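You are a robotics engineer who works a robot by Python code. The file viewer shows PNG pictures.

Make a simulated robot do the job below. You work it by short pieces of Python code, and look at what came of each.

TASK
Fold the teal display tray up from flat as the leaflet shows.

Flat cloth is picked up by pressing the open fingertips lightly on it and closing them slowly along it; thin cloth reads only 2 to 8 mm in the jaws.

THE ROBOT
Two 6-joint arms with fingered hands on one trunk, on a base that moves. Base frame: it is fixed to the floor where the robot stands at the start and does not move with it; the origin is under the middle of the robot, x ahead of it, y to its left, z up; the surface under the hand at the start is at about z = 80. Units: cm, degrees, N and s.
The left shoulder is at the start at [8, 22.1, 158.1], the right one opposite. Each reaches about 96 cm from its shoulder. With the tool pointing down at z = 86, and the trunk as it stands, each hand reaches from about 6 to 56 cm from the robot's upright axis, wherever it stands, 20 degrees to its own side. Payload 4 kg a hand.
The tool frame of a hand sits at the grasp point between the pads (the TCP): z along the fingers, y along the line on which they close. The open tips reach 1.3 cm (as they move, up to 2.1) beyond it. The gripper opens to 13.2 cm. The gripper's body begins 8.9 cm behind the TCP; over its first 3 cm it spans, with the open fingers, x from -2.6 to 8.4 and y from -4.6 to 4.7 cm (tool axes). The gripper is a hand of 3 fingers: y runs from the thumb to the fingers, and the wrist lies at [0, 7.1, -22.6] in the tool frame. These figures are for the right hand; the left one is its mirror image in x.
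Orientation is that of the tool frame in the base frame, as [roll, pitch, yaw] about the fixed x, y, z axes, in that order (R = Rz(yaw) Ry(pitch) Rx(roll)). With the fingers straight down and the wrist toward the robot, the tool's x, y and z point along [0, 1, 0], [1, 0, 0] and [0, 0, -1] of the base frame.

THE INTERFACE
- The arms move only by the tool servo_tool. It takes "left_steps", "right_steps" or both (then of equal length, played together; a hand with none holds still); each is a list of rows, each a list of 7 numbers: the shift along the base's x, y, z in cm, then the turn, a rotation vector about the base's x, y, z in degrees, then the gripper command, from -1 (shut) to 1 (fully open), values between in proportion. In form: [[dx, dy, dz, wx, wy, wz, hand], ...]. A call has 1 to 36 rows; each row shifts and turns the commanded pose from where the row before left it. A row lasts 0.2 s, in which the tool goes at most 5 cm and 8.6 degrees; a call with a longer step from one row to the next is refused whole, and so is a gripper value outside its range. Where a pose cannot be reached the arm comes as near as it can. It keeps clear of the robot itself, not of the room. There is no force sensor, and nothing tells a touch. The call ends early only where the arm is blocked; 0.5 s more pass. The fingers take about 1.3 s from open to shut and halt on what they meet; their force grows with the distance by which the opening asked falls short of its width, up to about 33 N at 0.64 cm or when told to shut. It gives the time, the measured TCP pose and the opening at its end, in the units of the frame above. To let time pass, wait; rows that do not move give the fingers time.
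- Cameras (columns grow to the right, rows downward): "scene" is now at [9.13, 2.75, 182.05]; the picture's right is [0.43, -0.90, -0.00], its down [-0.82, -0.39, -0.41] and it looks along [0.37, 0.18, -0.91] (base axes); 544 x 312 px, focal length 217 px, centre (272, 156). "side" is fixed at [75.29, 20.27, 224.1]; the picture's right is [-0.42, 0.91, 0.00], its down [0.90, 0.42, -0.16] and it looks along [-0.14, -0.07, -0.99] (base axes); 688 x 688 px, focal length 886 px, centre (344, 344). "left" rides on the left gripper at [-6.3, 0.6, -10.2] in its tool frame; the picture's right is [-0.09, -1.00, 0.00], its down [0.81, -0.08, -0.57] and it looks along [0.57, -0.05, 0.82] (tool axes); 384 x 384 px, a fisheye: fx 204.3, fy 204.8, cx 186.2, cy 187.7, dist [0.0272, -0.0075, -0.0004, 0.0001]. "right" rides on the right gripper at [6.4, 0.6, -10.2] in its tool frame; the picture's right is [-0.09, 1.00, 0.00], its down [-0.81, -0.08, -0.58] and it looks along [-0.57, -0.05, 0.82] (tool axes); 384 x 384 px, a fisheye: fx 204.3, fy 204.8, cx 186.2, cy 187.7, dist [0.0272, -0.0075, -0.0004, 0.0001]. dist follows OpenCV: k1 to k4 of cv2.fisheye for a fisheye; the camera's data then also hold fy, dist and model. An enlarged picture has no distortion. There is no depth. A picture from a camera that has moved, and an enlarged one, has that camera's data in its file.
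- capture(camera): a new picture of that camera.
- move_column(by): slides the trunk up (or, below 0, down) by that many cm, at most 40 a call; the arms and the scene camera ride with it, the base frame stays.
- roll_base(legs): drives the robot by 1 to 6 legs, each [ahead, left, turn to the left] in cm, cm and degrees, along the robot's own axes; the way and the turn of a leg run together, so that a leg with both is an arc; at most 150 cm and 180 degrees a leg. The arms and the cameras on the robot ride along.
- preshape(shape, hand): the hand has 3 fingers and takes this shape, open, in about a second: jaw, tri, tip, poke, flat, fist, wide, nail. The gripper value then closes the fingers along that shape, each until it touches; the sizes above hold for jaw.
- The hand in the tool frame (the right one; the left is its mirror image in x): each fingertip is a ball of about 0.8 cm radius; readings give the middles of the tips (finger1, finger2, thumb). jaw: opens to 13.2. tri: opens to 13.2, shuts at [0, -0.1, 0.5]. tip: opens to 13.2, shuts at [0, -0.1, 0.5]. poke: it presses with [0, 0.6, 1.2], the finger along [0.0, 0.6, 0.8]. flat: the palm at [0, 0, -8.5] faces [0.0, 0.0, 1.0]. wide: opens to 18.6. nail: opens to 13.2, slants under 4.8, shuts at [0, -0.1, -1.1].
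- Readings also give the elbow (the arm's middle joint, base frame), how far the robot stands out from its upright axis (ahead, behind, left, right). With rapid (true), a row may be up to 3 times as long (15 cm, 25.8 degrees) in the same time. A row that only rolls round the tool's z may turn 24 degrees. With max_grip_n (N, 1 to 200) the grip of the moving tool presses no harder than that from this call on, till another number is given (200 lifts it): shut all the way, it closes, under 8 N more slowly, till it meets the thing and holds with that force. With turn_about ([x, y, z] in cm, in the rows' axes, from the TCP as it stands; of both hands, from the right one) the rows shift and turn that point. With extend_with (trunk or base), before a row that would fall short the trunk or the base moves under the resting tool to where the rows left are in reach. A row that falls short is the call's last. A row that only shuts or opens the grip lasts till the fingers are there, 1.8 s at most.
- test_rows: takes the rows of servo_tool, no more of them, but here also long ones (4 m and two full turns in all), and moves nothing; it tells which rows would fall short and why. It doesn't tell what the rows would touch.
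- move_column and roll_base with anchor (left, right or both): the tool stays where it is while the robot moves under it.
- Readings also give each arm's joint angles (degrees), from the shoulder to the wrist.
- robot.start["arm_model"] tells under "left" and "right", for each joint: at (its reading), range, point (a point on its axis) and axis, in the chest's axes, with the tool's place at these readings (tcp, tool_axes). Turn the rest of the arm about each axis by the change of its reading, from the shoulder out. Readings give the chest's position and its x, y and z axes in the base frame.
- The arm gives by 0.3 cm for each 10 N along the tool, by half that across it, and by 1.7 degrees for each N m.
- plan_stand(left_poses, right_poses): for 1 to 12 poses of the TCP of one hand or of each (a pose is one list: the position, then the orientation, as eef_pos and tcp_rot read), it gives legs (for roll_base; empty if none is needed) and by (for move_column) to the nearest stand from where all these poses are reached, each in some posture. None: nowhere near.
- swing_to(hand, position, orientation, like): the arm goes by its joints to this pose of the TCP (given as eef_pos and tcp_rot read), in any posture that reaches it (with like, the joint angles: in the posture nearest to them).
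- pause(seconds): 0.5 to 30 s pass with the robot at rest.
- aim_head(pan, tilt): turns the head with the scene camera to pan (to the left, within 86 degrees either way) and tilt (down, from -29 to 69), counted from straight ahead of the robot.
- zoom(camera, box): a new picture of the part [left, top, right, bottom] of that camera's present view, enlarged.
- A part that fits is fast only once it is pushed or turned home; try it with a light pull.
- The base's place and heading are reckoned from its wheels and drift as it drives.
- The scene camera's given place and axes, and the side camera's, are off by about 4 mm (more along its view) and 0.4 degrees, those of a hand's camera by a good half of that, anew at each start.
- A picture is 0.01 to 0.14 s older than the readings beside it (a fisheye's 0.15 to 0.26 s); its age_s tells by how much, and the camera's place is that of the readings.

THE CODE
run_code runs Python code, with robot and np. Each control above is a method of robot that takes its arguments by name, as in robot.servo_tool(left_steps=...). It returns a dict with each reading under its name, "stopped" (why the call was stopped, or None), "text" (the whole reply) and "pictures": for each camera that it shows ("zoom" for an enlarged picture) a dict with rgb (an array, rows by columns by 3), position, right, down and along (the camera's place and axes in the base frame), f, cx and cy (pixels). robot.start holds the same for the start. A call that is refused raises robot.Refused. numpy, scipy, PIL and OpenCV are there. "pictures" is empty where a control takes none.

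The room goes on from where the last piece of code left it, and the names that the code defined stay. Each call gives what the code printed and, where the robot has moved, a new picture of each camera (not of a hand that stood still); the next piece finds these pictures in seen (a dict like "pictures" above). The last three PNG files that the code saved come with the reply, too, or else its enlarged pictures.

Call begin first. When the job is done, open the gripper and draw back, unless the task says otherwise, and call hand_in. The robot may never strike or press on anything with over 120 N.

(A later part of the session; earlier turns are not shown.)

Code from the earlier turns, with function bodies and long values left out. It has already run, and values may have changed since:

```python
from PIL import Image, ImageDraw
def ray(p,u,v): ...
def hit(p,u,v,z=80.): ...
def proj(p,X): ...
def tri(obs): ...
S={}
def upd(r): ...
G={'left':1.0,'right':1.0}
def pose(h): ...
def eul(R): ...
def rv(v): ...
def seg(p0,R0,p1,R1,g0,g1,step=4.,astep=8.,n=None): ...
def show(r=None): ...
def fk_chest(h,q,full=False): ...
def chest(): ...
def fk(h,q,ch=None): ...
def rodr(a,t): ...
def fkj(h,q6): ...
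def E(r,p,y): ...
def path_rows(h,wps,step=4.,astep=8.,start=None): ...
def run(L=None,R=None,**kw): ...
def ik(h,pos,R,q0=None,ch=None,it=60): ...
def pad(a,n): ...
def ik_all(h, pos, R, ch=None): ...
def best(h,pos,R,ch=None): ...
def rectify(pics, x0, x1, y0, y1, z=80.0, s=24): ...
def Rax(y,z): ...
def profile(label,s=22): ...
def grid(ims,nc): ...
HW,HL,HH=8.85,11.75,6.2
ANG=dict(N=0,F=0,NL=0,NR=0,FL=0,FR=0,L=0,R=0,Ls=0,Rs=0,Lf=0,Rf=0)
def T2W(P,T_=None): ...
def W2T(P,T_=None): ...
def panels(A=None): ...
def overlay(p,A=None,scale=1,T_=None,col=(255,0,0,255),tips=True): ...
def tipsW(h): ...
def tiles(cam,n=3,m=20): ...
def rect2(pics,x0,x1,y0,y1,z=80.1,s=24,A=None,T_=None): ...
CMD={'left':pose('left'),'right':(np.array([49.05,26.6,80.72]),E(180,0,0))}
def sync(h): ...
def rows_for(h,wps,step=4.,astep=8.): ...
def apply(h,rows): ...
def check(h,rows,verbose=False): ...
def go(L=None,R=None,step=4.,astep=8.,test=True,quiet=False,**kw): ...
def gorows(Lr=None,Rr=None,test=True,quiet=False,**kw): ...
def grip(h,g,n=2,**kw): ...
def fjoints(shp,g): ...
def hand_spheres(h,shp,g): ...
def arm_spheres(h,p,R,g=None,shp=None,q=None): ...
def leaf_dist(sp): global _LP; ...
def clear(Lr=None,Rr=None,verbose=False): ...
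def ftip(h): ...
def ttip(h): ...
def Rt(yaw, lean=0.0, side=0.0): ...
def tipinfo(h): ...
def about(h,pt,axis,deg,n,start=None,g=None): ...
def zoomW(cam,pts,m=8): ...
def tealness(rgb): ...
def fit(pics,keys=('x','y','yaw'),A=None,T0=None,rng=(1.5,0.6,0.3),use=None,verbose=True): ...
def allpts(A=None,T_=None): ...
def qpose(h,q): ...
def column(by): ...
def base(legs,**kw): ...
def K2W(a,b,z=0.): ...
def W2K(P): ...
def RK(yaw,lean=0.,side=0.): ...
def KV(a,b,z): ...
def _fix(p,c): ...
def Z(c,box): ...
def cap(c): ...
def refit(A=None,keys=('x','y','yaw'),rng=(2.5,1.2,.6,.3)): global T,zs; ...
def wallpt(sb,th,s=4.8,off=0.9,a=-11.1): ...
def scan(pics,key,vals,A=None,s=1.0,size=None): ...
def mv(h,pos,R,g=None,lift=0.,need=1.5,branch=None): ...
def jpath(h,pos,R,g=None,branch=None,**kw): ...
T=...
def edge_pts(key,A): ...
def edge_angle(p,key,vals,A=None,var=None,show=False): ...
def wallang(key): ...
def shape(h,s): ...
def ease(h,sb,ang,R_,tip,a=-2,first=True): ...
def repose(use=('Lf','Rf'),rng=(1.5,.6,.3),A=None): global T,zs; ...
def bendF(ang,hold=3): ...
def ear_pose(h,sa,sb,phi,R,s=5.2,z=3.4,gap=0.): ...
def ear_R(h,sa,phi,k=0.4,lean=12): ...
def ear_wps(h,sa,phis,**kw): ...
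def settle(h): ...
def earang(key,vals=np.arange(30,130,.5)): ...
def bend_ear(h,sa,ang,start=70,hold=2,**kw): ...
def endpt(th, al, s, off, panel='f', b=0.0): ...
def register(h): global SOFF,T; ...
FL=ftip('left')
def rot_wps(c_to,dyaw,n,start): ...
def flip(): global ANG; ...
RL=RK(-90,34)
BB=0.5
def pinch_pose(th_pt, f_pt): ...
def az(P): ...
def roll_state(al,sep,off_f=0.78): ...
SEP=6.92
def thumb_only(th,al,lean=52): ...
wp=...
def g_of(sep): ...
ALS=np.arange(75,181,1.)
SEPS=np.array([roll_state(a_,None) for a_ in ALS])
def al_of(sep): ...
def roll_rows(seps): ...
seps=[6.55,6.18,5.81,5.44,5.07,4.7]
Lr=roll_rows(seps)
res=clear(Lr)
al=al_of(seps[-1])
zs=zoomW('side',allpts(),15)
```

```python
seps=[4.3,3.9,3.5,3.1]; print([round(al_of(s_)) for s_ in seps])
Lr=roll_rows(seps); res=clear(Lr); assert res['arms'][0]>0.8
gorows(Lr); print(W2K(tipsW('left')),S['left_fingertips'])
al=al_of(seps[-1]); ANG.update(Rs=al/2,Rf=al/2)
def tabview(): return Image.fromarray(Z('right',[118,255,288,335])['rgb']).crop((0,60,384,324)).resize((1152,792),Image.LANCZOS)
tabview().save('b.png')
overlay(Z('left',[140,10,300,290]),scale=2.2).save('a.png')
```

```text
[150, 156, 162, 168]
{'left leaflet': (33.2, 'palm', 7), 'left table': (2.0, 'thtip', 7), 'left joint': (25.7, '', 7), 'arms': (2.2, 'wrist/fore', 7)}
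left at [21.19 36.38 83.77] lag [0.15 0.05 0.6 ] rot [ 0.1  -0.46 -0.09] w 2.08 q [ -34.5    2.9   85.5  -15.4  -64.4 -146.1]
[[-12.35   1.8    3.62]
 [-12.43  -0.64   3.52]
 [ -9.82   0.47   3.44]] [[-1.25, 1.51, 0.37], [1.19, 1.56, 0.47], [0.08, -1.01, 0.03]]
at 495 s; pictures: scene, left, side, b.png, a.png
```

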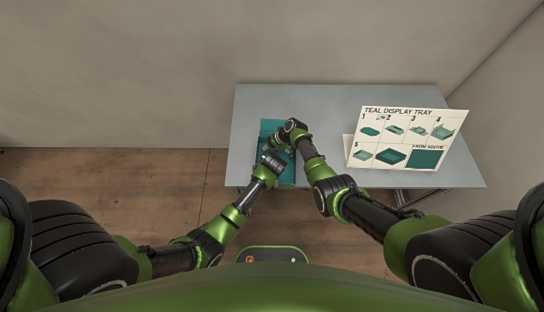

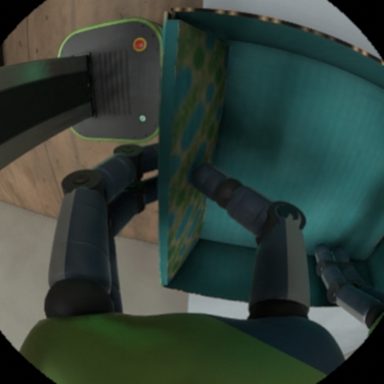

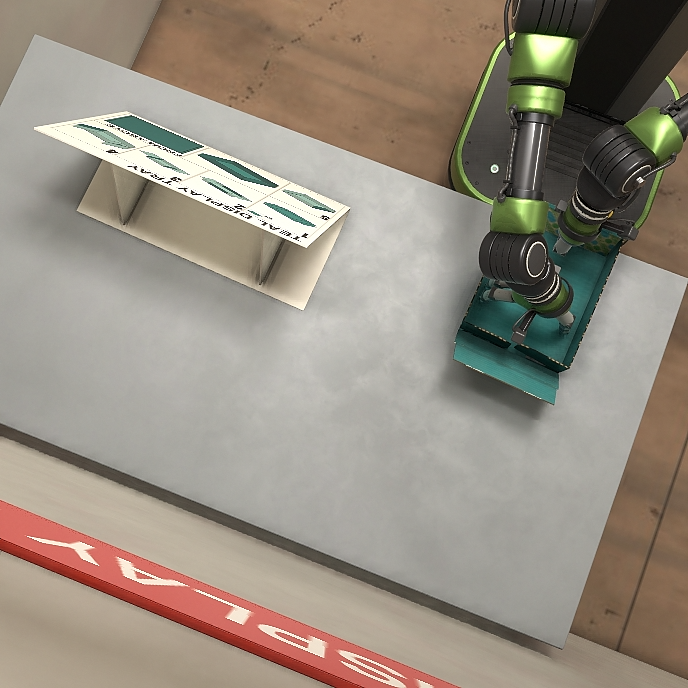

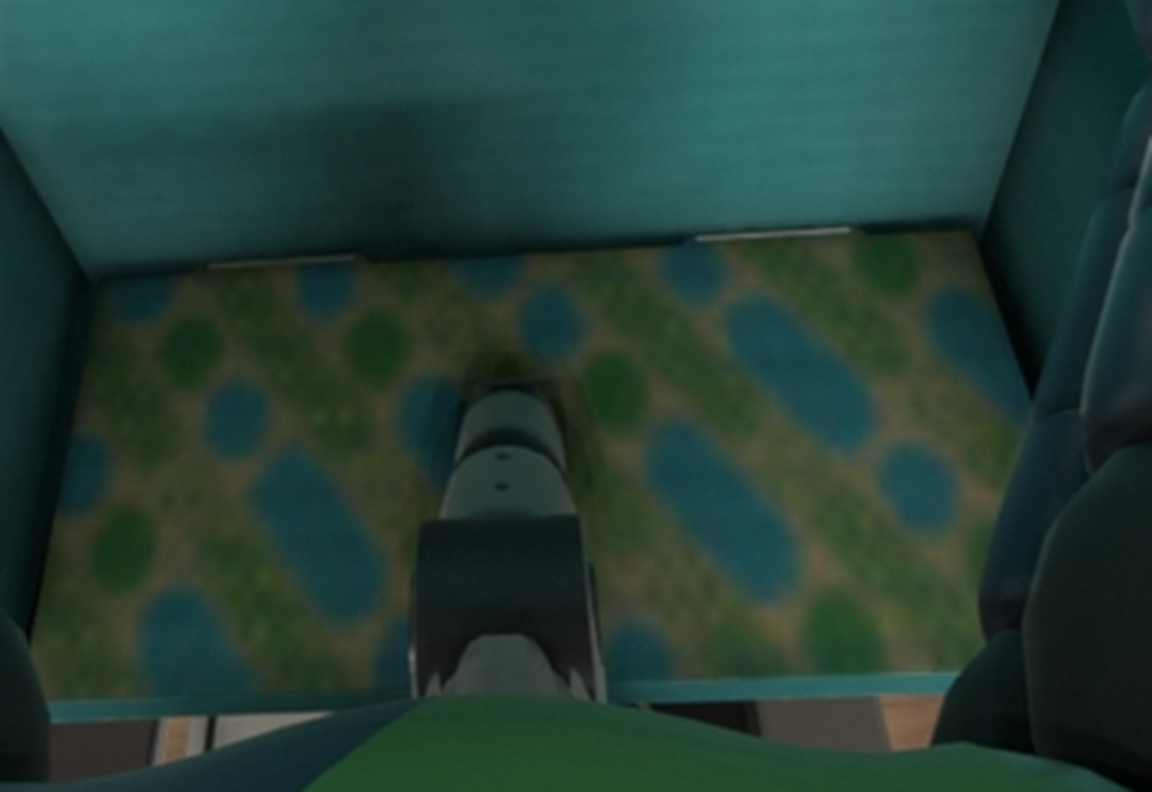

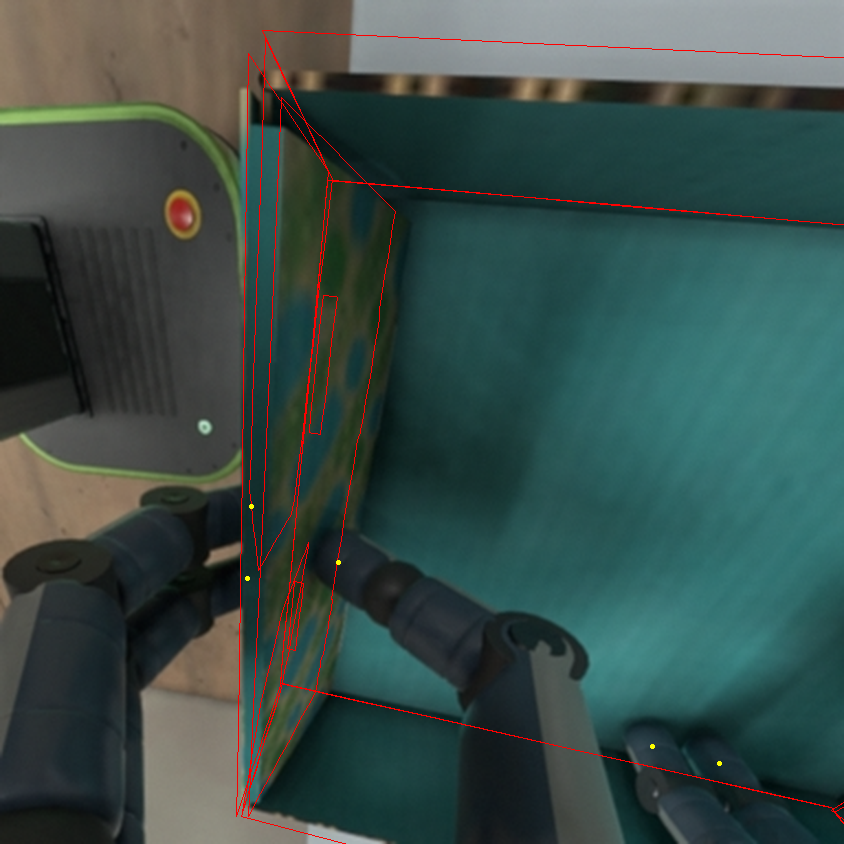

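```python
def st(h='left'):
    print('lag',pose(h)[0]-CMD[h][0],'w',S[h+'_width'],'asked',round(6.6*(1+G[h]),2),'tipsK',W2K(tipsW(h)).ravel(),'local',np.array(S[h+'_fingertips']).ravel())
for i in range(2):
    go(L=[(CMD['left'][0]+[0,0,0.3],None,None,2)],quiet=True); st()
st('right')
tabview().save('b.png')
overlay(Z('left',[140,10,300,290]),scale=2.2).save('a.png')
```

```text
lag [ 0.02 -0.02  0.3 ] w 2.09 asked 1.5 tipsK [-12.48   1.73   3.62 -12.37  -0.72   3.69  -9.95   0.39   3.43] local [-1.25  1.51  0.37  1.2   1.41  0.27  0.08 -1.01  0.03]
lag [-0.02 -0.02  0.05] w 2.01 asked 1.5 tipsK [-12.43   1.7    3.73 -12.41  -0.72   3.74  -9.99   0.4    3.48] local [-1.22  1.43  0.29  1.2   1.41  0.27  0.08 -1.01  0.03]
lag [0.18 0.16 0.81] w 12.2 asked 12.41 tipsK [ 5.85 -6.93  0.77  3.45 -6.91  0.68  4.75  7.04  0.72] local [ 1.18  6.99  0.46 -1.22  6.97  0.53  0.05 -6.98  0.48]
at 497 s; pictures: scene, side, b.png, a.png
```

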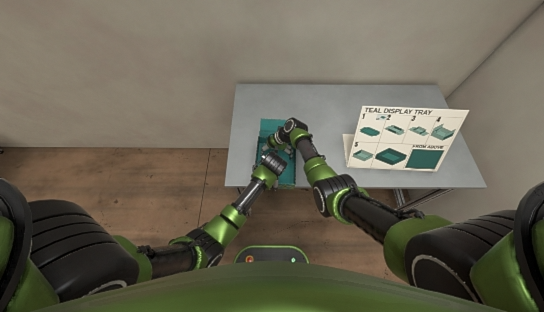

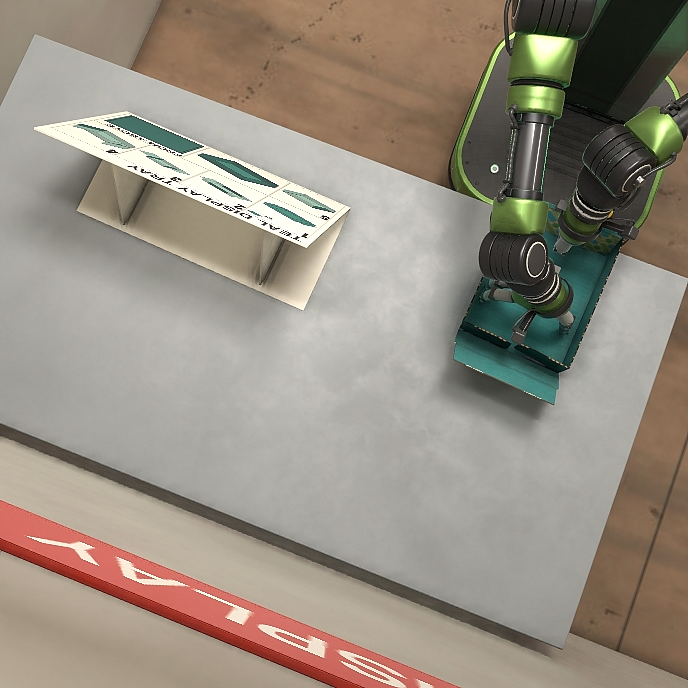

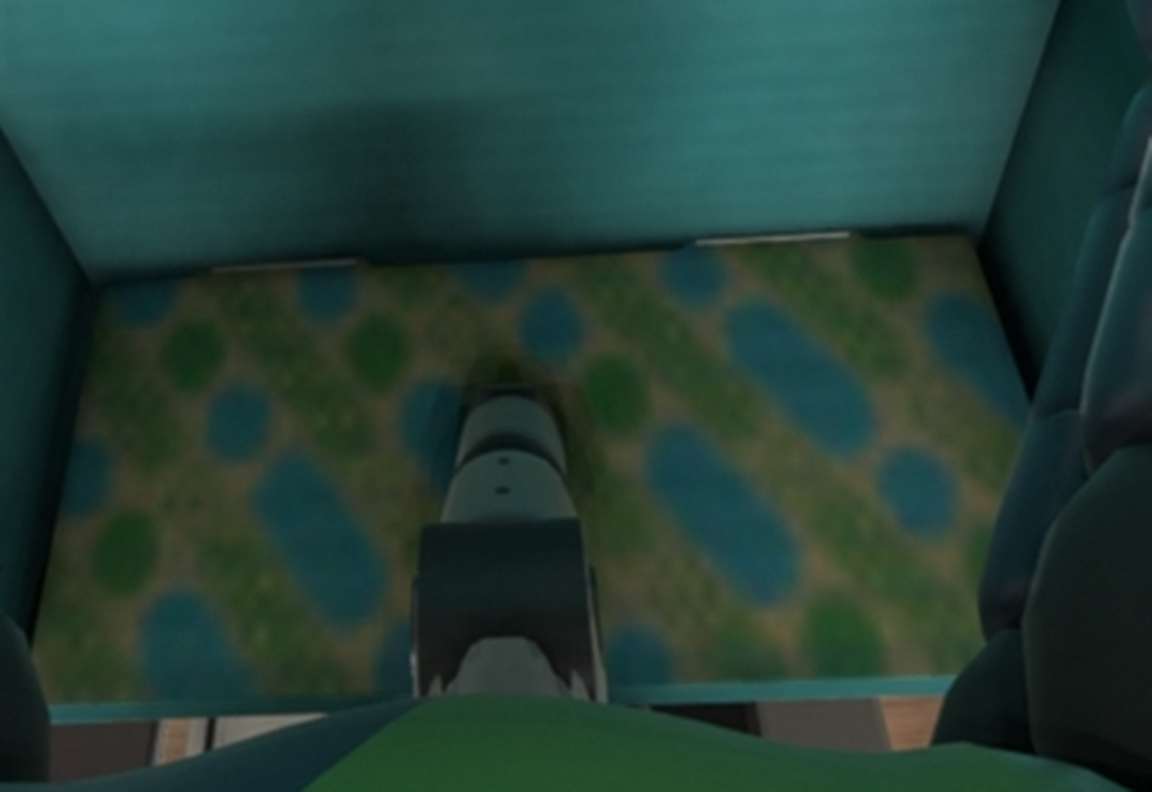

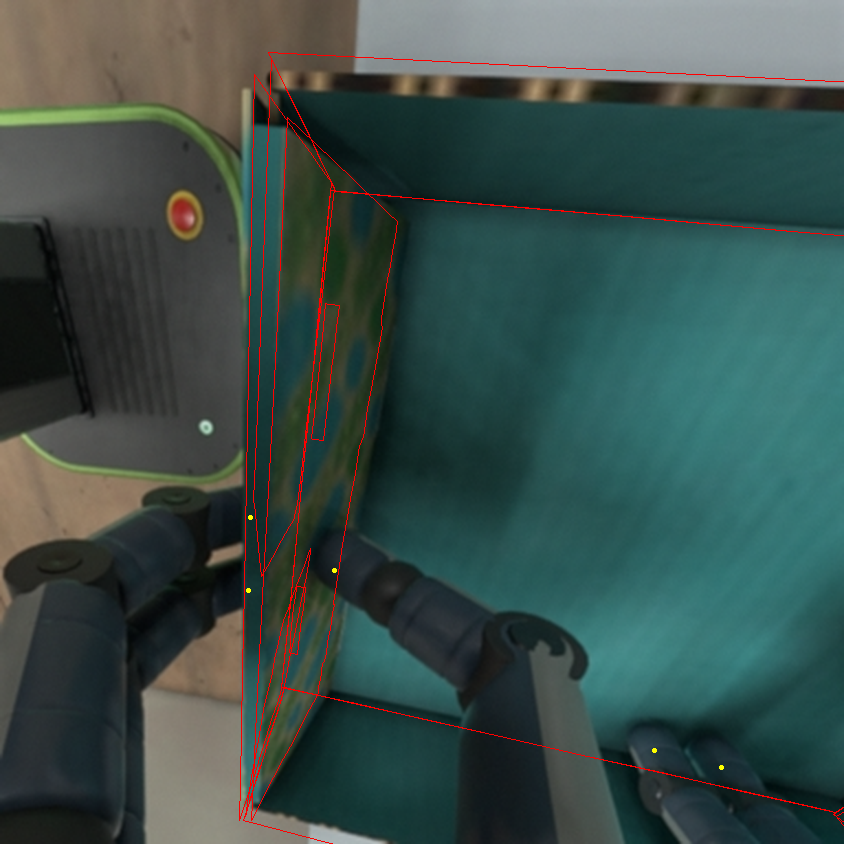

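```python
def zat(cam,P,half):
    p=cap(cam); u,v=proj(p,P)[0]; return Z(cam,[u-half,v-half,u+half,v+half])
def boost(p,g=1.8,s=2): 
    im=np.clip(p['rgb'].astype(float)*g,0,255).astype(np.uint8); q=dict(p); q['rgb']=im; return q
def plain(p,s=2): im=Image.fromarray(p['rgb']); return im.resize((int(im.size[0]*s),int(im.size[1]*s)),Image.LANCZOS)
z1=boost(zat('right',K2W(-10.3,-5,0.5),30)); z2=boost(zat('left',K2W(-10.5,5,0.3),45),2.2); z3=zat('side',K2W(-10.5,5.5,3),50)
grid([plain(z1),overlay(z1,scale=2),plain(z2),plain(z3,768/688)],2).save('a.png')
```

```text
at 497 s; pictures: a.png
```

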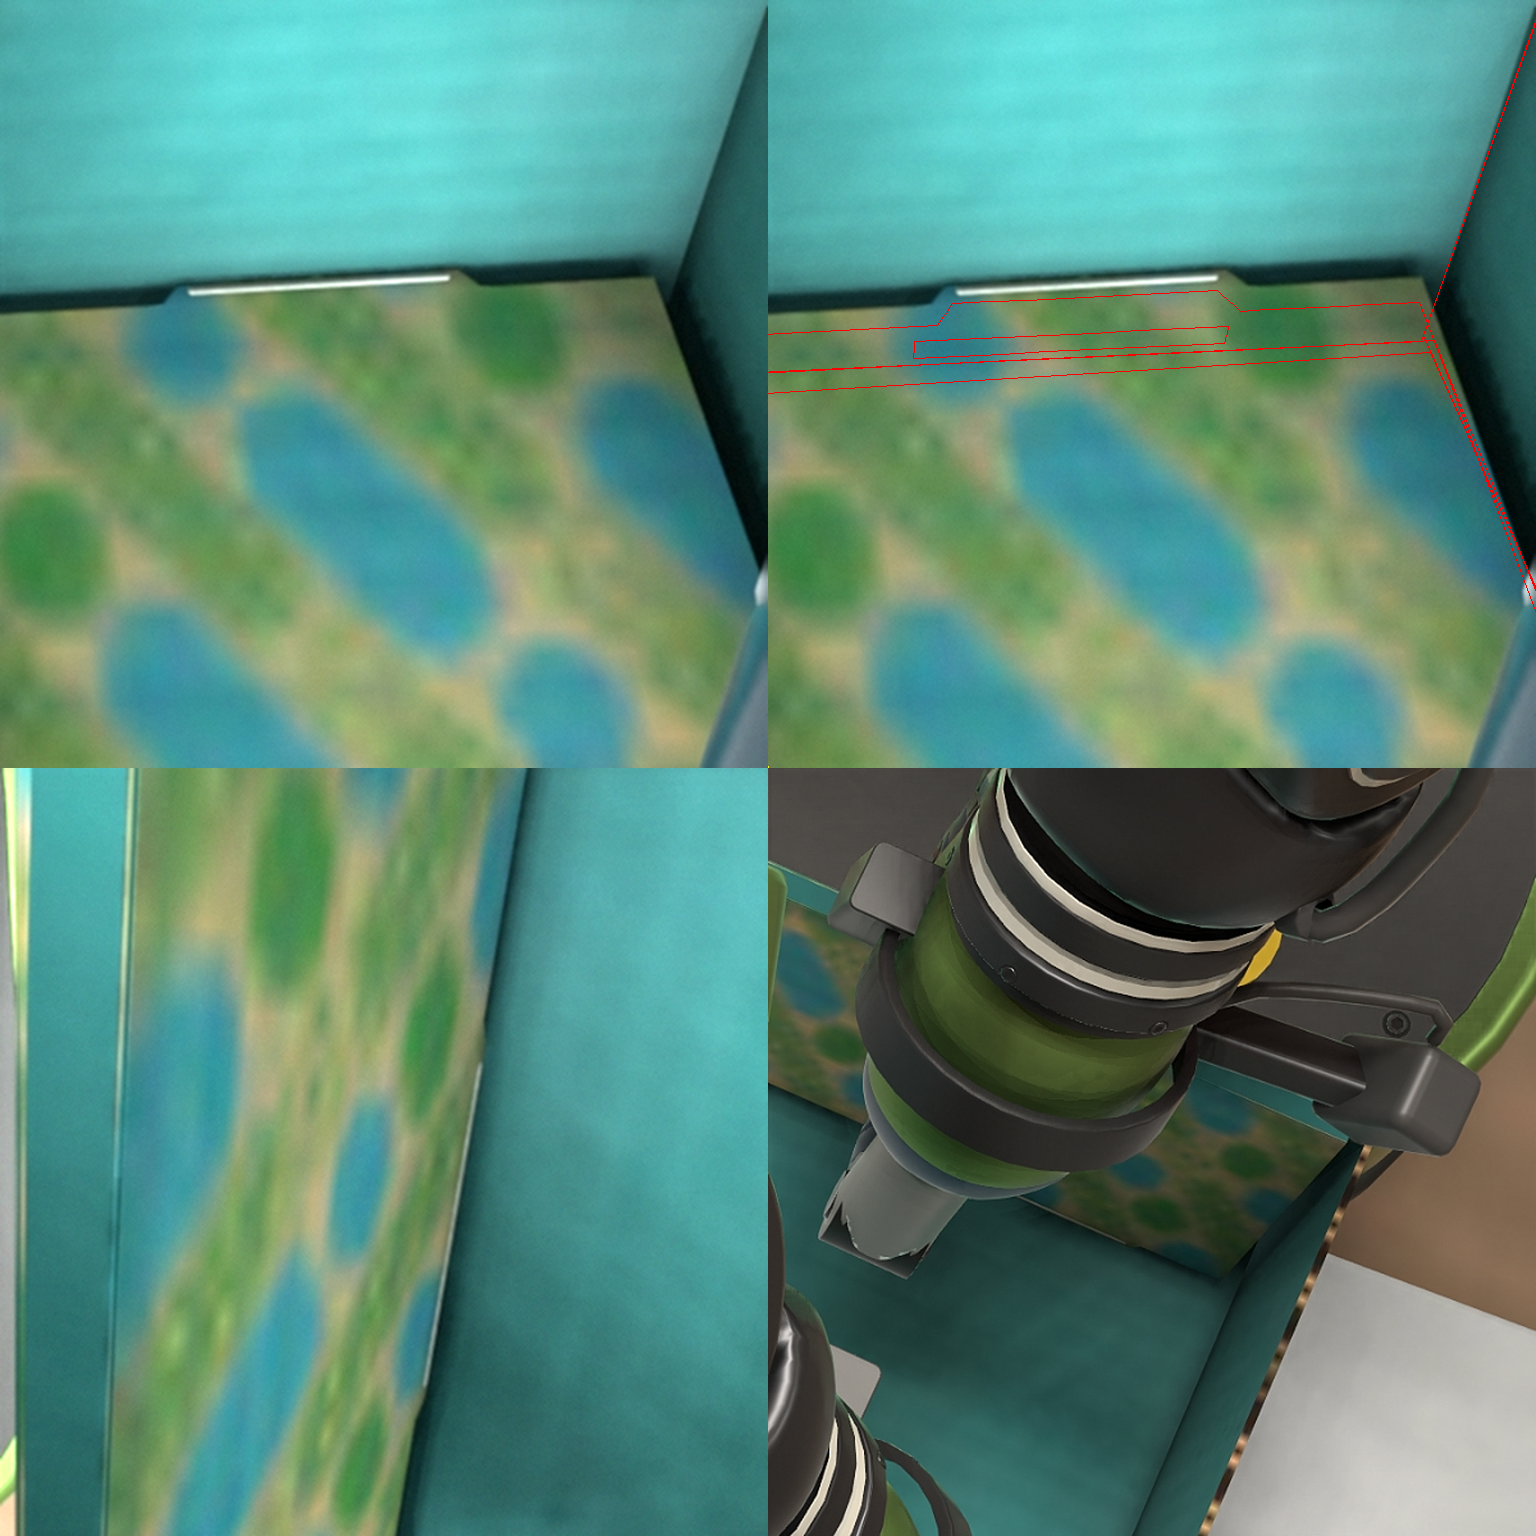

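```python
def close_step(dw=0.4):
    g=max(G['left']-dw/6.6,-1); y=CMD['left'][1][:,1]; d=np.array([y[0],y[1],0])*dw/2
    gorows([list(map(float,d/2))+[0,0,0,g]]*2+[[0,0,0,0,0,0,g]],test=False,quiet=True); st()
ims=[]
for i in range(3):
    close_step(); z1=boost(zat('right',K2W(-10.8,-5,0.3),30)); ims.append(plain(z1,1.3))
z2=boost(zat('left',K2W(-11,5,0.3),60),2.0); ims.append(plain(z2,1.3))
grid(ims,2).save('a.png')
```

```text
lag [ 0.23 -0.05  0.01] w 1.91 asked 1.1 tipsK [-12.38   1.68   3.69 -12.27  -0.73   3.57  -9.94   0.38   3.45] local [-1.22  1.43  0.29  1.19  1.3   0.38  0.08 -1.01  0.03]
lag [0.18 0.1  0.09] w 1.84 asked 0.7 tipsK [-12.46   1.82   3.74 -12.45  -0.62   3.65 -10.18   0.53   3.53] local [-1.22  1.27  0.29  1.22  1.24  0.36  0.08 -1.01  0.03]
lag [0.27 0.06 0.13] w 1.8 asked 0.3 tipsK [-12.42   1.78   3.88 -12.4   -0.61   3.75 -10.29   0.48   3.57] local [-1.22  1.14  0.16  1.17  1.1   0.27  0.08 -1.01  0.03]
at 500 s; pictures: scene, left, side, a.png
```

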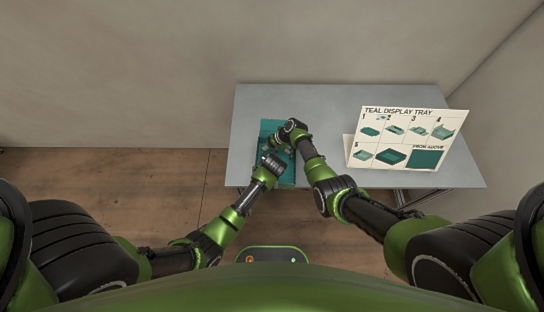

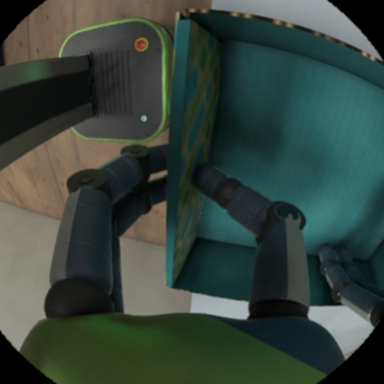

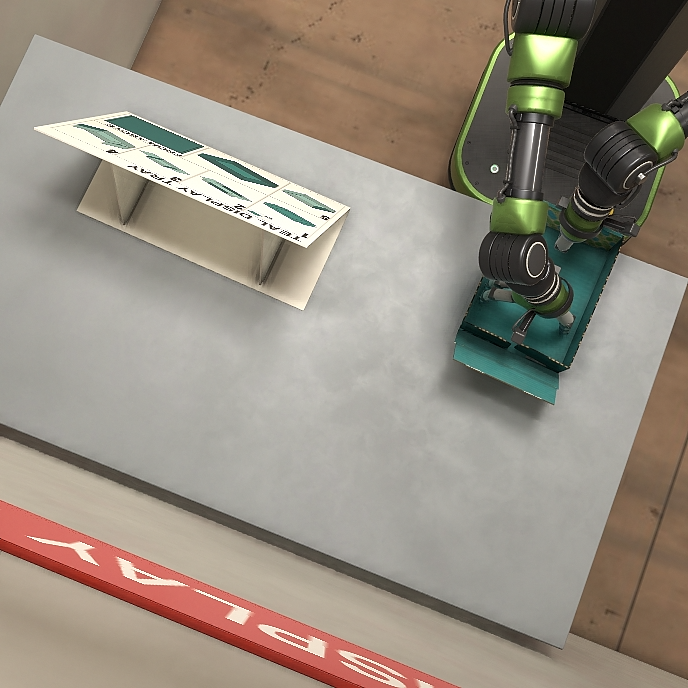

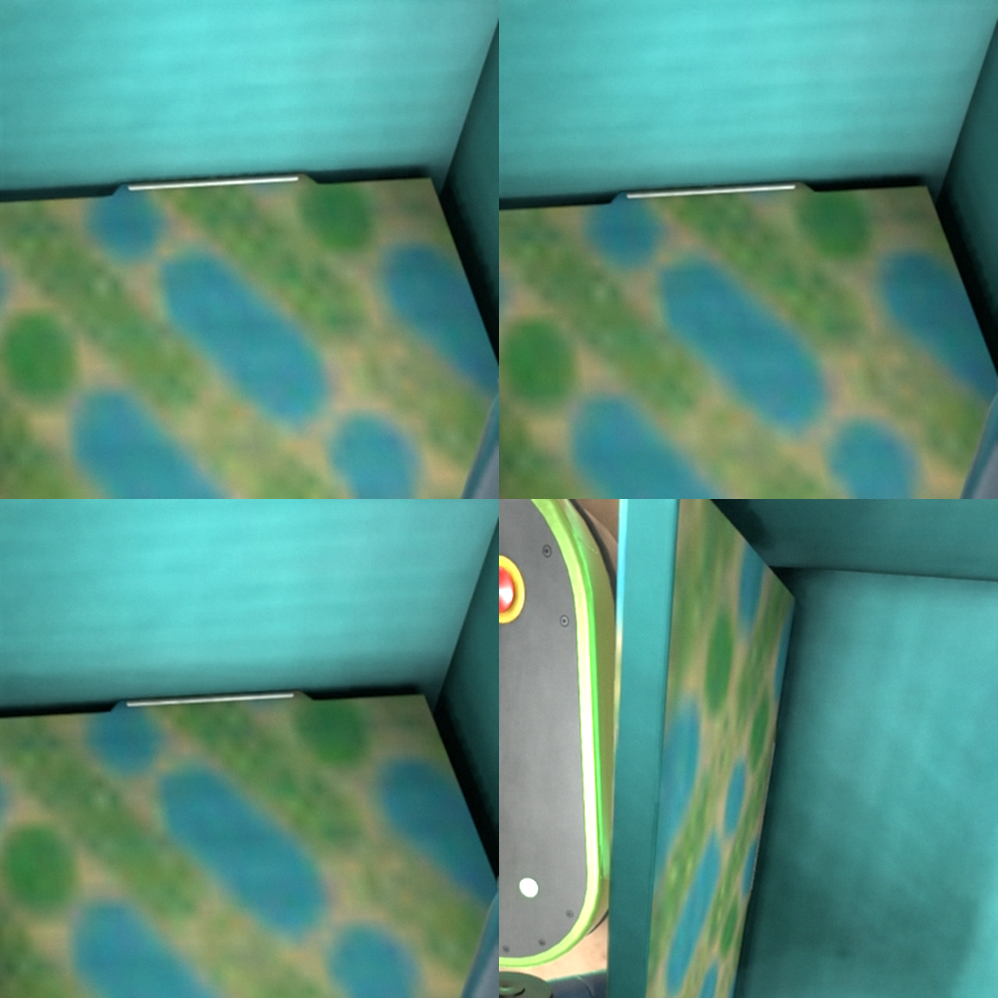

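```python
def pinch_to(af,zf,sep,lean,n=3,g=None):
    u=np.array([np.cos(np.radians(lean)),np.sin(np.radians(lean))]); f=np.array([af,zf]); p,R,_,_=pinch_pose(f+u*sep,f); g=g_of(sep) if g is None else g
    rows=seg(CMD['left'][0],CMD['left'][1],p,R,g,g,step=0.5,astep=3,n=n); gorows(rows,test=False,quiet=True); st()
pinch_to(-12.6,3.7,4.5,-6)
ims=[overlay(cap('left'),{'Rs':74,'Rf':74},scale=1.6)]
pinch_to(-12.6,2.2,4.5,-6,n=6)
ims.append(overlay(cap('left'),{'Rs':77,'Rf':77},scale=1.6))
grid(ims,2).save('a.png'); tabview().save('b.png')
```

```text
lag [ 0.01  0.03 -0.08] w 3.1 asked 2.9 tipsK [-12.74   1.79   3.58 -12.81  -0.67   3.57  -8.24   0.55   3.22] local [-1.26  2.36  0.49  1.2   2.43  0.5  -0.02 -2.15  0.38]
lag [ 0.04  0.04 -0.18] w 2.94 asked 2.9 tipsK [-12.65   1.7    2.01 -12.57  -0.63   1.89  -8.08   0.59   1.54] local [-1.16  2.3   0.45  1.17  2.21  0.56 -0.05 -2.29  0.45]
at 504 s; pictures: scene, left, side, a.png, b.png
```

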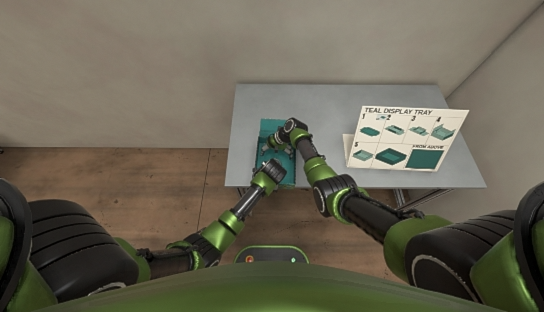

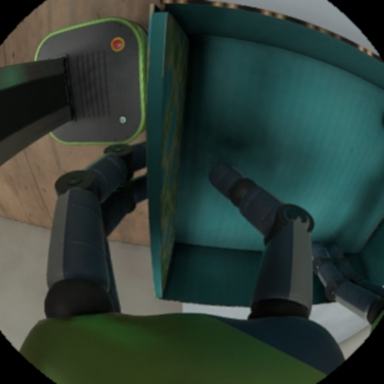

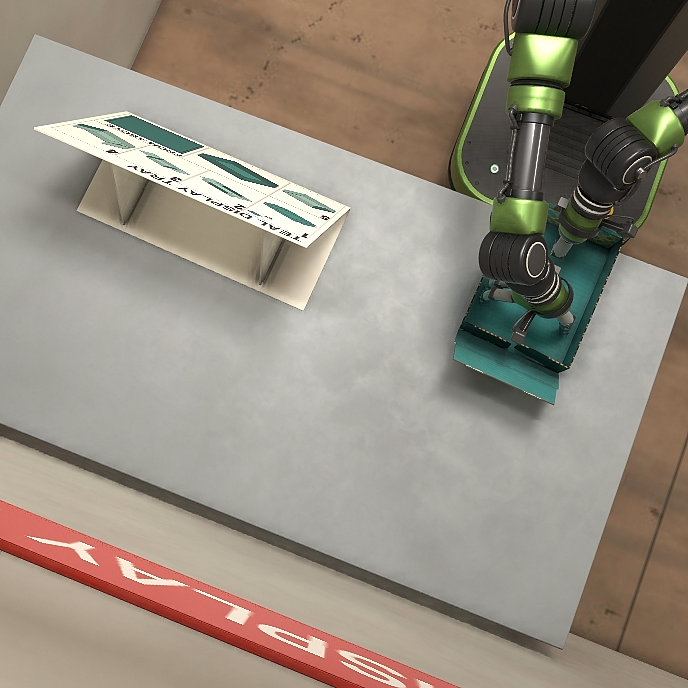

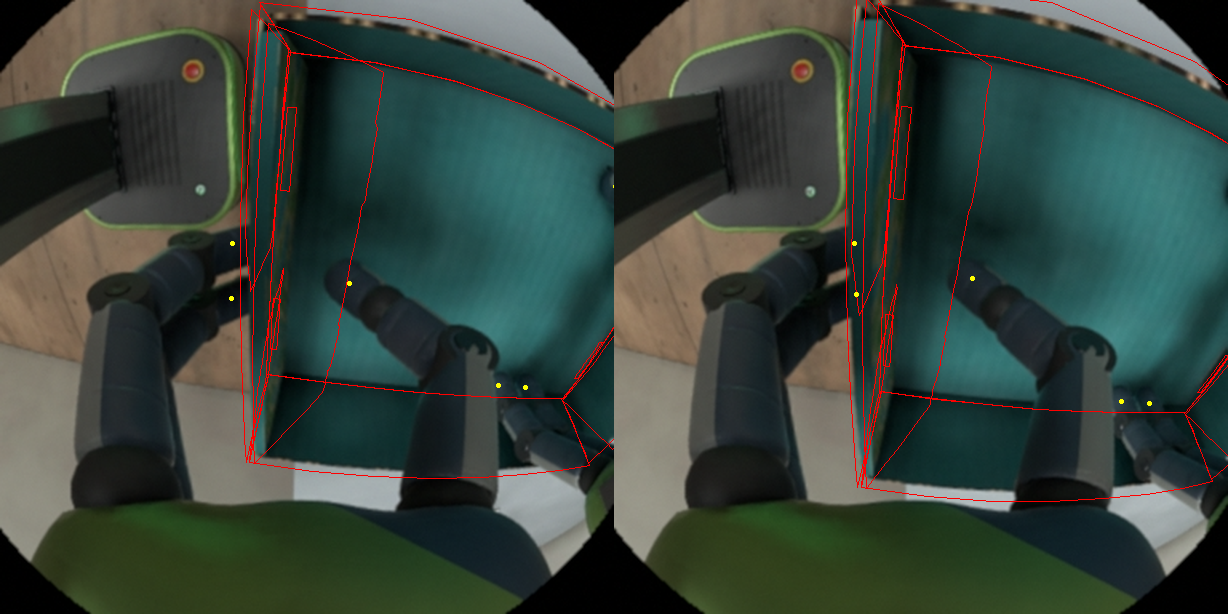

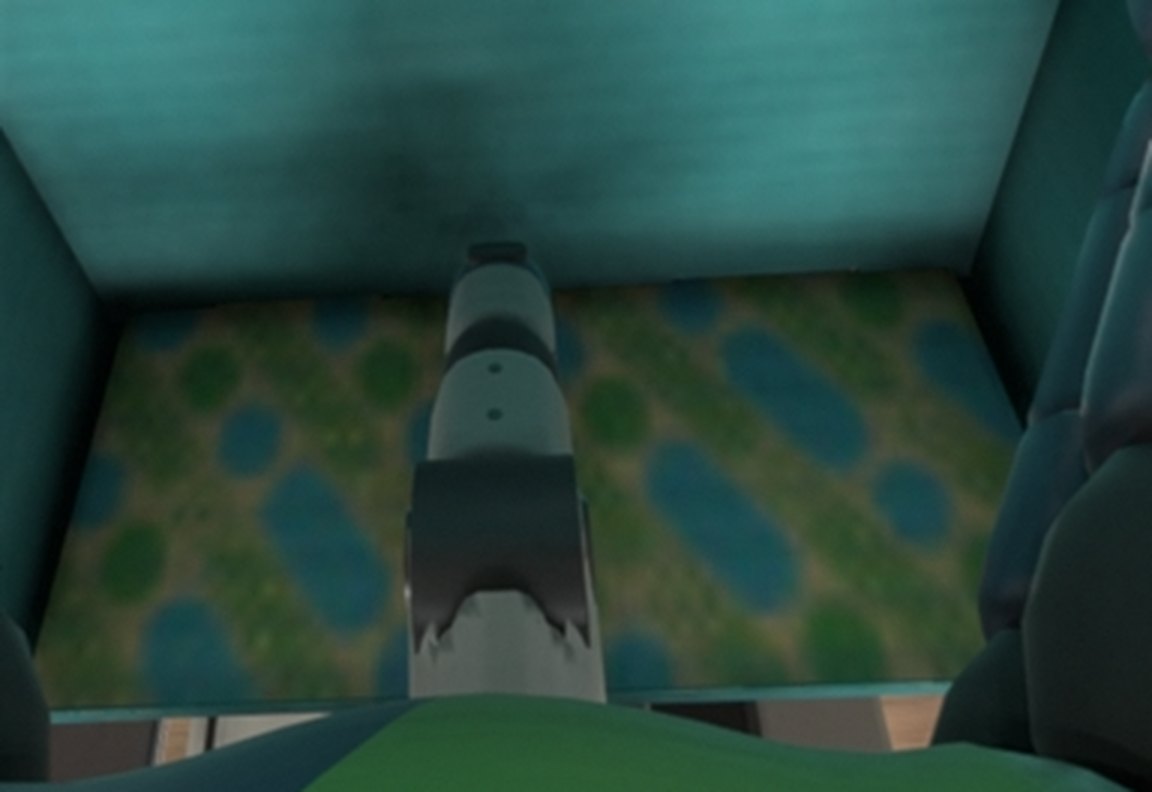

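```python
ANG.update(R=90,Rs=90,Rf=90)
z1=boost(zat('right',K2W(-11.2,-5,0.3),30)); ims=[plain(z1,1.6)]
for sep in(3.8,3.1,2.5,2.0):
    pinch_to(-12.55,2.3,sep,-6,n=3)
z1=boost(zat('right',K2W(-11.2,-5,0.3),30)); ims.append(plain(z1,1.6))
pinch_to(-13.6,2.4,4.8,-4,n=4)
go(L=[(CMD['left'][0]+[0,0,3.5],RK(-90,0))],step=2,quiet=True)
z1=boost(zat('right',K2W(-11.2,-5,0.3),30)); ims.append(overlay(z1,scale=1.6))
z1=boost(zat('right',K2W(-11.2,5,0.3),30)); ims.append(plain(z1,1.6))
grid(ims,2).save('a.png')
```

```text
lag [-0.03 -0.06 -0.03] w 2.22 asked 2.2 tipsK [-12.64   1.62   2.17 -12.74  -0.74   2.1   -8.78   0.53   1.91] local [-1.18  1.93  0.53  1.18  2.02  0.61 -0.09 -1.94  0.4 ]
lag [-0.1   0.07 -0.08] w 1.58 asked 1.5 tipsK [-12.73   1.78   2.11 -12.69  -0.53   2.16  -9.45   0.57   1.89] local [-1.21  1.59  0.55  1.1   1.56  0.49  0.   -1.69  0.43]
lag [-0.13 -0.05  0.02] w 1.15 asked 0.9 tipsK [-12.45   1.64   2.36 -12.48  -0.78   2.28 -10.56   0.49   2.45] local [-1.19  1.    0.37  1.23  1.02  0.44 -0.04 -0.87  0.08]
lag [ 0.14  0.18 -0.11] w 1.0 asked 0.4 tipsK [-12.25   1.89   2.22 -12.21  -0.52   2.33 -10.54   0.72   2.35] local [-1.21  0.81  0.39  1.2   0.79  0.27 -0.04 -0.87  0.08]
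lag [-0.15 -0.05 -0.11] w 3.16 asked 3.2 tipsK [-13.63   1.67   2.11 -13.69  -0.79   2.24  -8.95   0.48   1.99] local [-1.22  2.23  0.6   1.24  2.3   0.47 -0.02 -2.44  0.39]
at 512 s; pictures: scene, left, side, a.png
```

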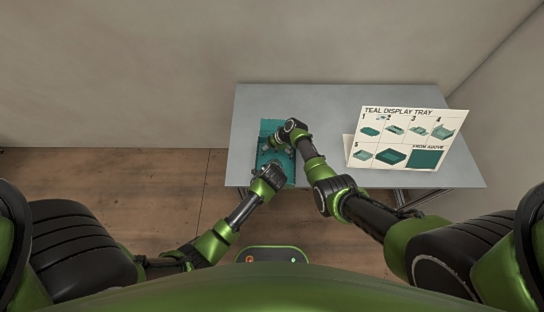

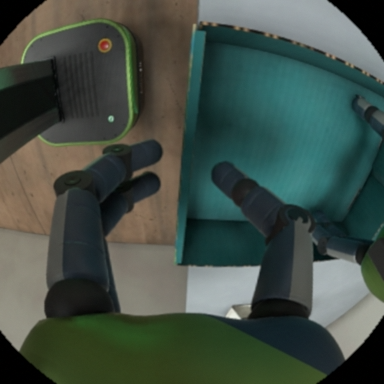

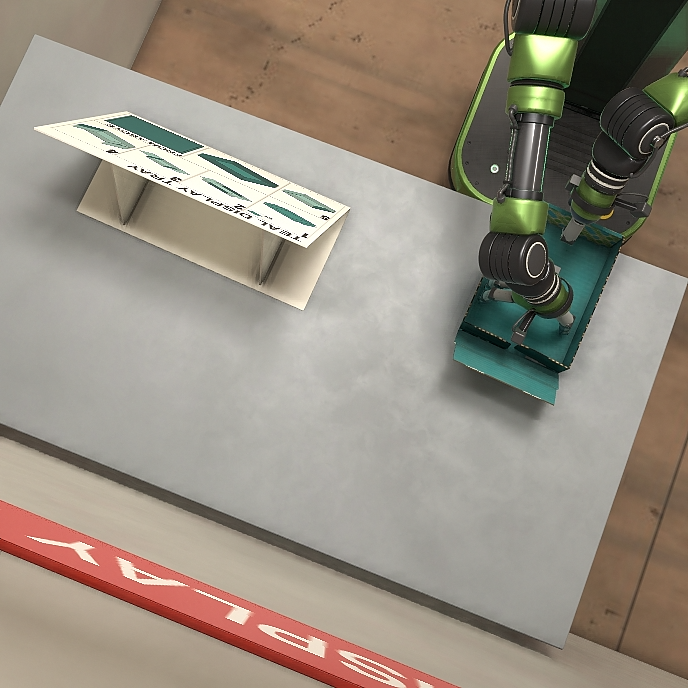

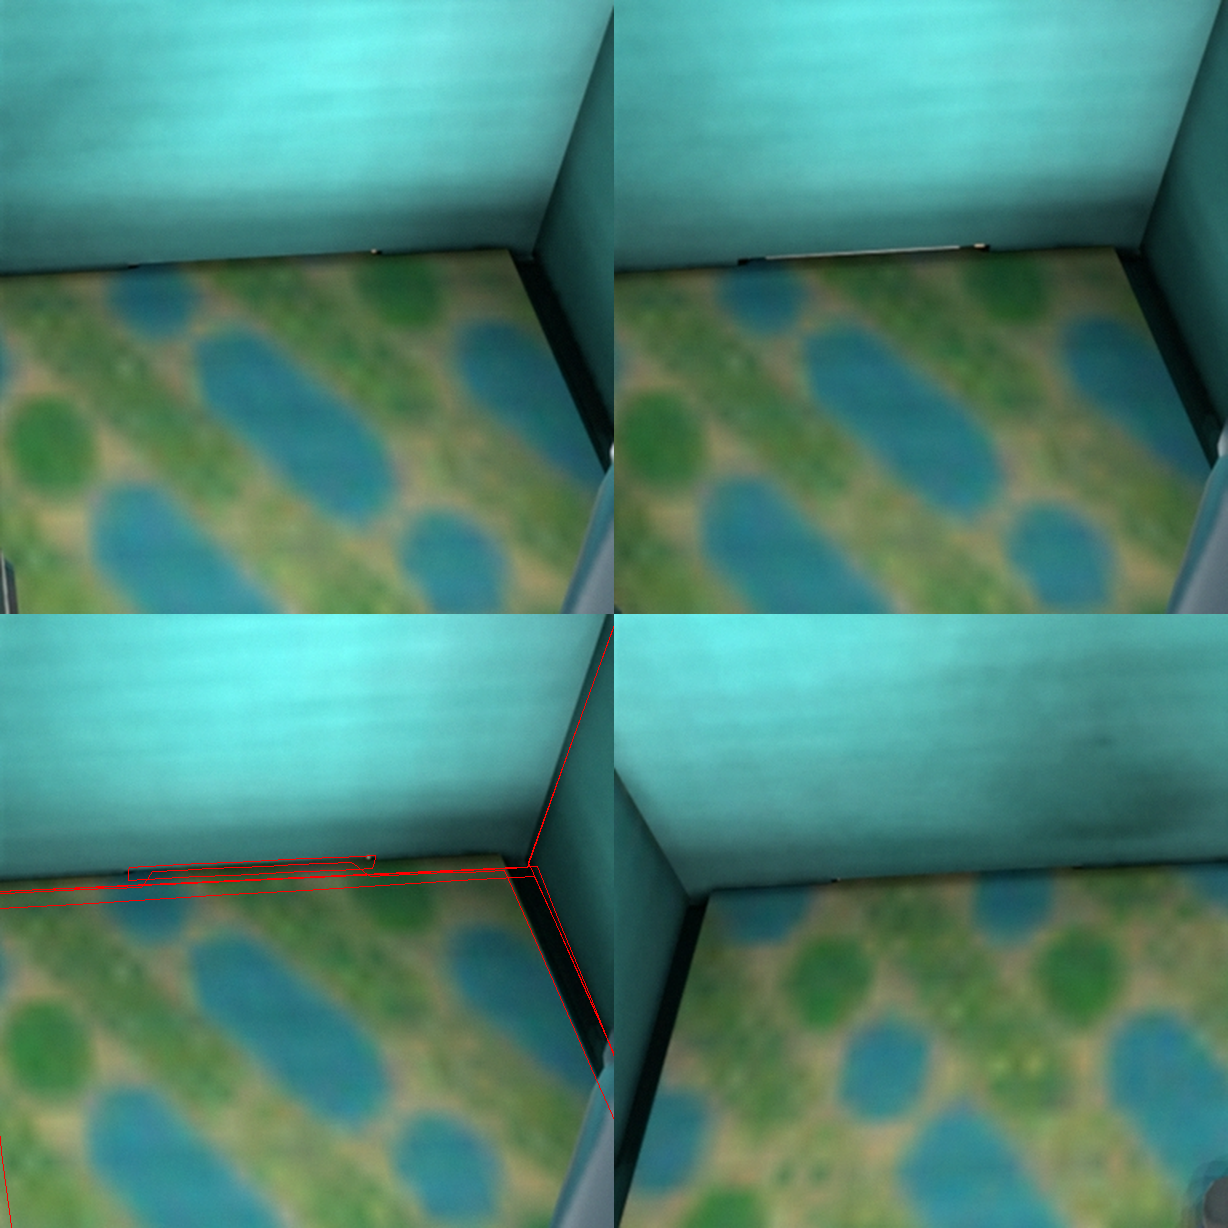

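```python
go(L=[(CMD['left'][0]+[0,0,4],None),(K2W(-24,17,12),RK(-90,30))],quiet=True)
go(R=[(CMD['right'][0]+[0,0,2],None,None,2),(CMD['right'][0]+[0,0,11],None),(K2W(-2,-15,13),RK(0,8),0.0)],quiet=True)
def edge_fit(keys=('N','F','NL','FL')):
    # pose from the fluted top edges and the outline of the raised far end
    pass
zs=zoomW('side',allpts(),15)
for k in('N','F'): ANG[k]=wallang(k)
for k in('NL','FL'): ANG[k],_=earang(k)
_,A=fit([zs],keys=('L','Lf'),use=('L','Lf'),rng=(1,.5,.3))
overlay(zs,A,scale=1.5).save('a.png')
```

```text
N 86.5 0.34
F 89.5 0.34
NL 89.8 0.41
FL 85.5 0.32
fit {'L': 63.57, 'Lf': -15.87} n 73 inl 41
at 517 s; pictures: scene, right, left, side, a.png
```

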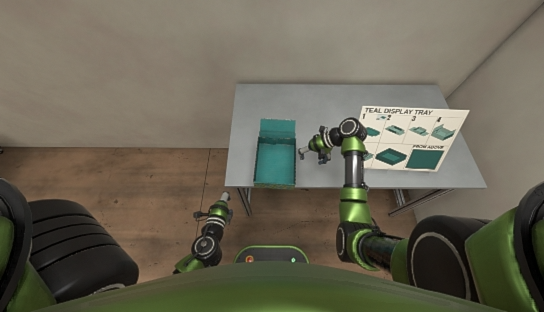

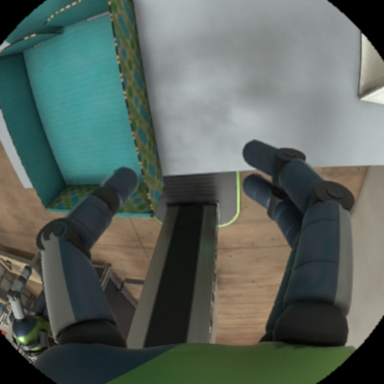

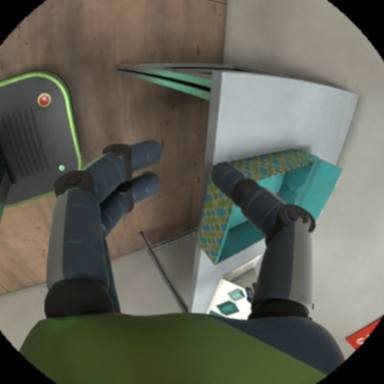

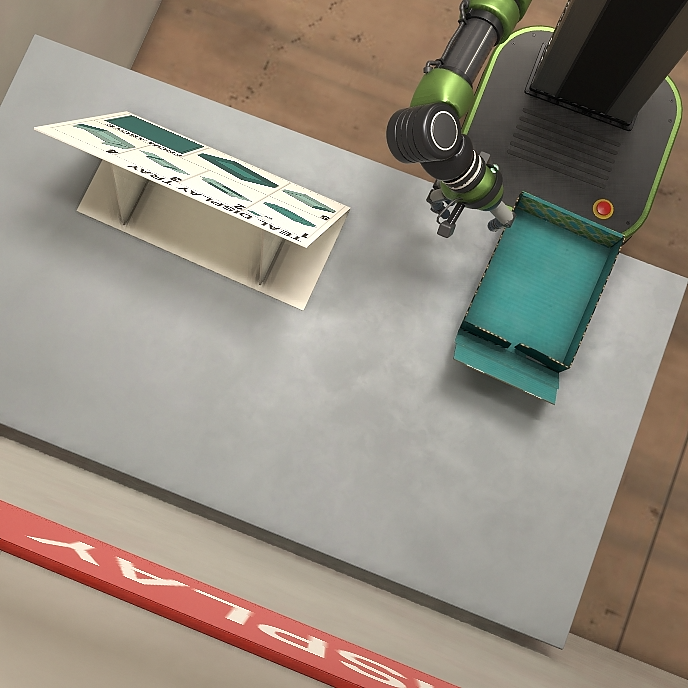

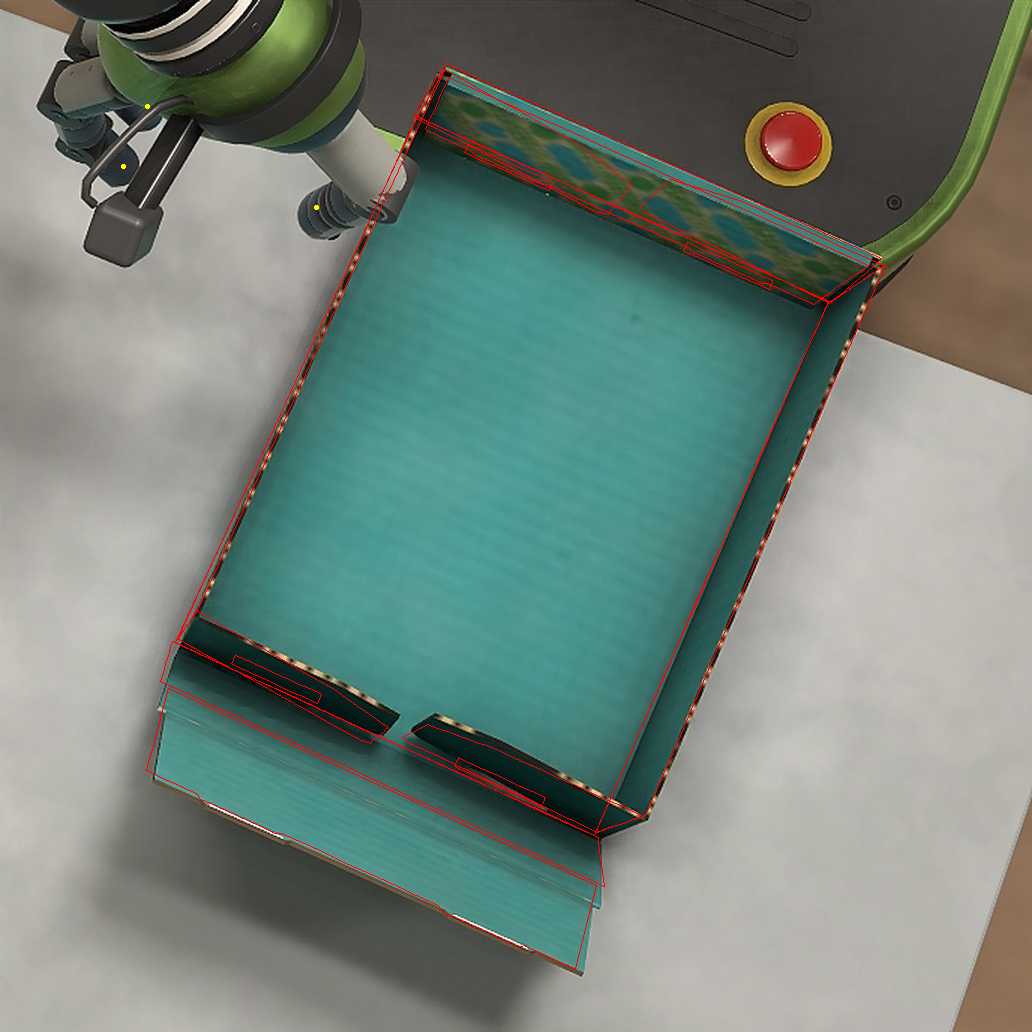

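```python
T['c']=T['c']+[0.2,0.12]; ANG.update(N=87.6,F=88.4,NL=94,FL=90,L=54,Ls=0,Lf=0)
go(R=[(K2W(0,-4,11.5),RK(0))],quiet=True)
column(7)
Rr=jpath('right',K2W(0,-9.0,11),RK(180),g=-0.3,lift=2); res=clear(None,Rr)
P_,R_=CMD['right']
for i,r_ in enumerate(Rr):
    P_=P_+r_[:3]
    if i%4==0: print(W2K(P_),end=' ')
assert res['right table'][0]>8.5 and res['right joint'][0]>0
gorows(None,Rr)
go(R=[(K2W(0,-9.0,4.7),None)],step=2)
print(W2K(pose('right')[0]))
overlay(cap('right'),scale=2).save('a.png')
```

```text
chest [-21.64, 34.06, 156.11]
right jpath 28 rows; q [-11.62  12.75  84.51  38.61 -85.54 106.96] -> [-21.79  20.    61.75 -35.86 -99.83 -64.57] box [32.11 26.9  91.1 ] [40.47 32.03 98.55]
{'right leaflet': (19.8, 'th1', 27), 'right table': (9.9, 'f1tip', 27), 'right joint': (15.2, '', 27), 'arms': (22.4, 'palm/fore', 27)}
[ 0.87 -4.6  18.1 ] [ 4.46 -6.74 17.53] [ 7.06 -7.26 17.51] [ 8.28 -6.63 17.06] [ 7.8  -5.77 15.76] [ 5.78 -5.65 13.78] [ 2.59 -7.   11.79] right at [32.24 27.01 91.2 ] lag [0.1  0.11 0.1 ] rot [0.3  0.1  0.01] w 4.62 q [ -21.7   19.4   63.1  -35.6 -100.1  -64.9]
right at [32.18 26.87 84.87] lag [ 0.04 -0.03  0.07] rot [0.2  0.2  0.01] w 4.62 q [-21.7  24.2  44.5 -35.  -88.9 -57. ]
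[ 0.04 -9.02  4.77]
at 527 s; pictures: scene, right, left, side, a.png
```

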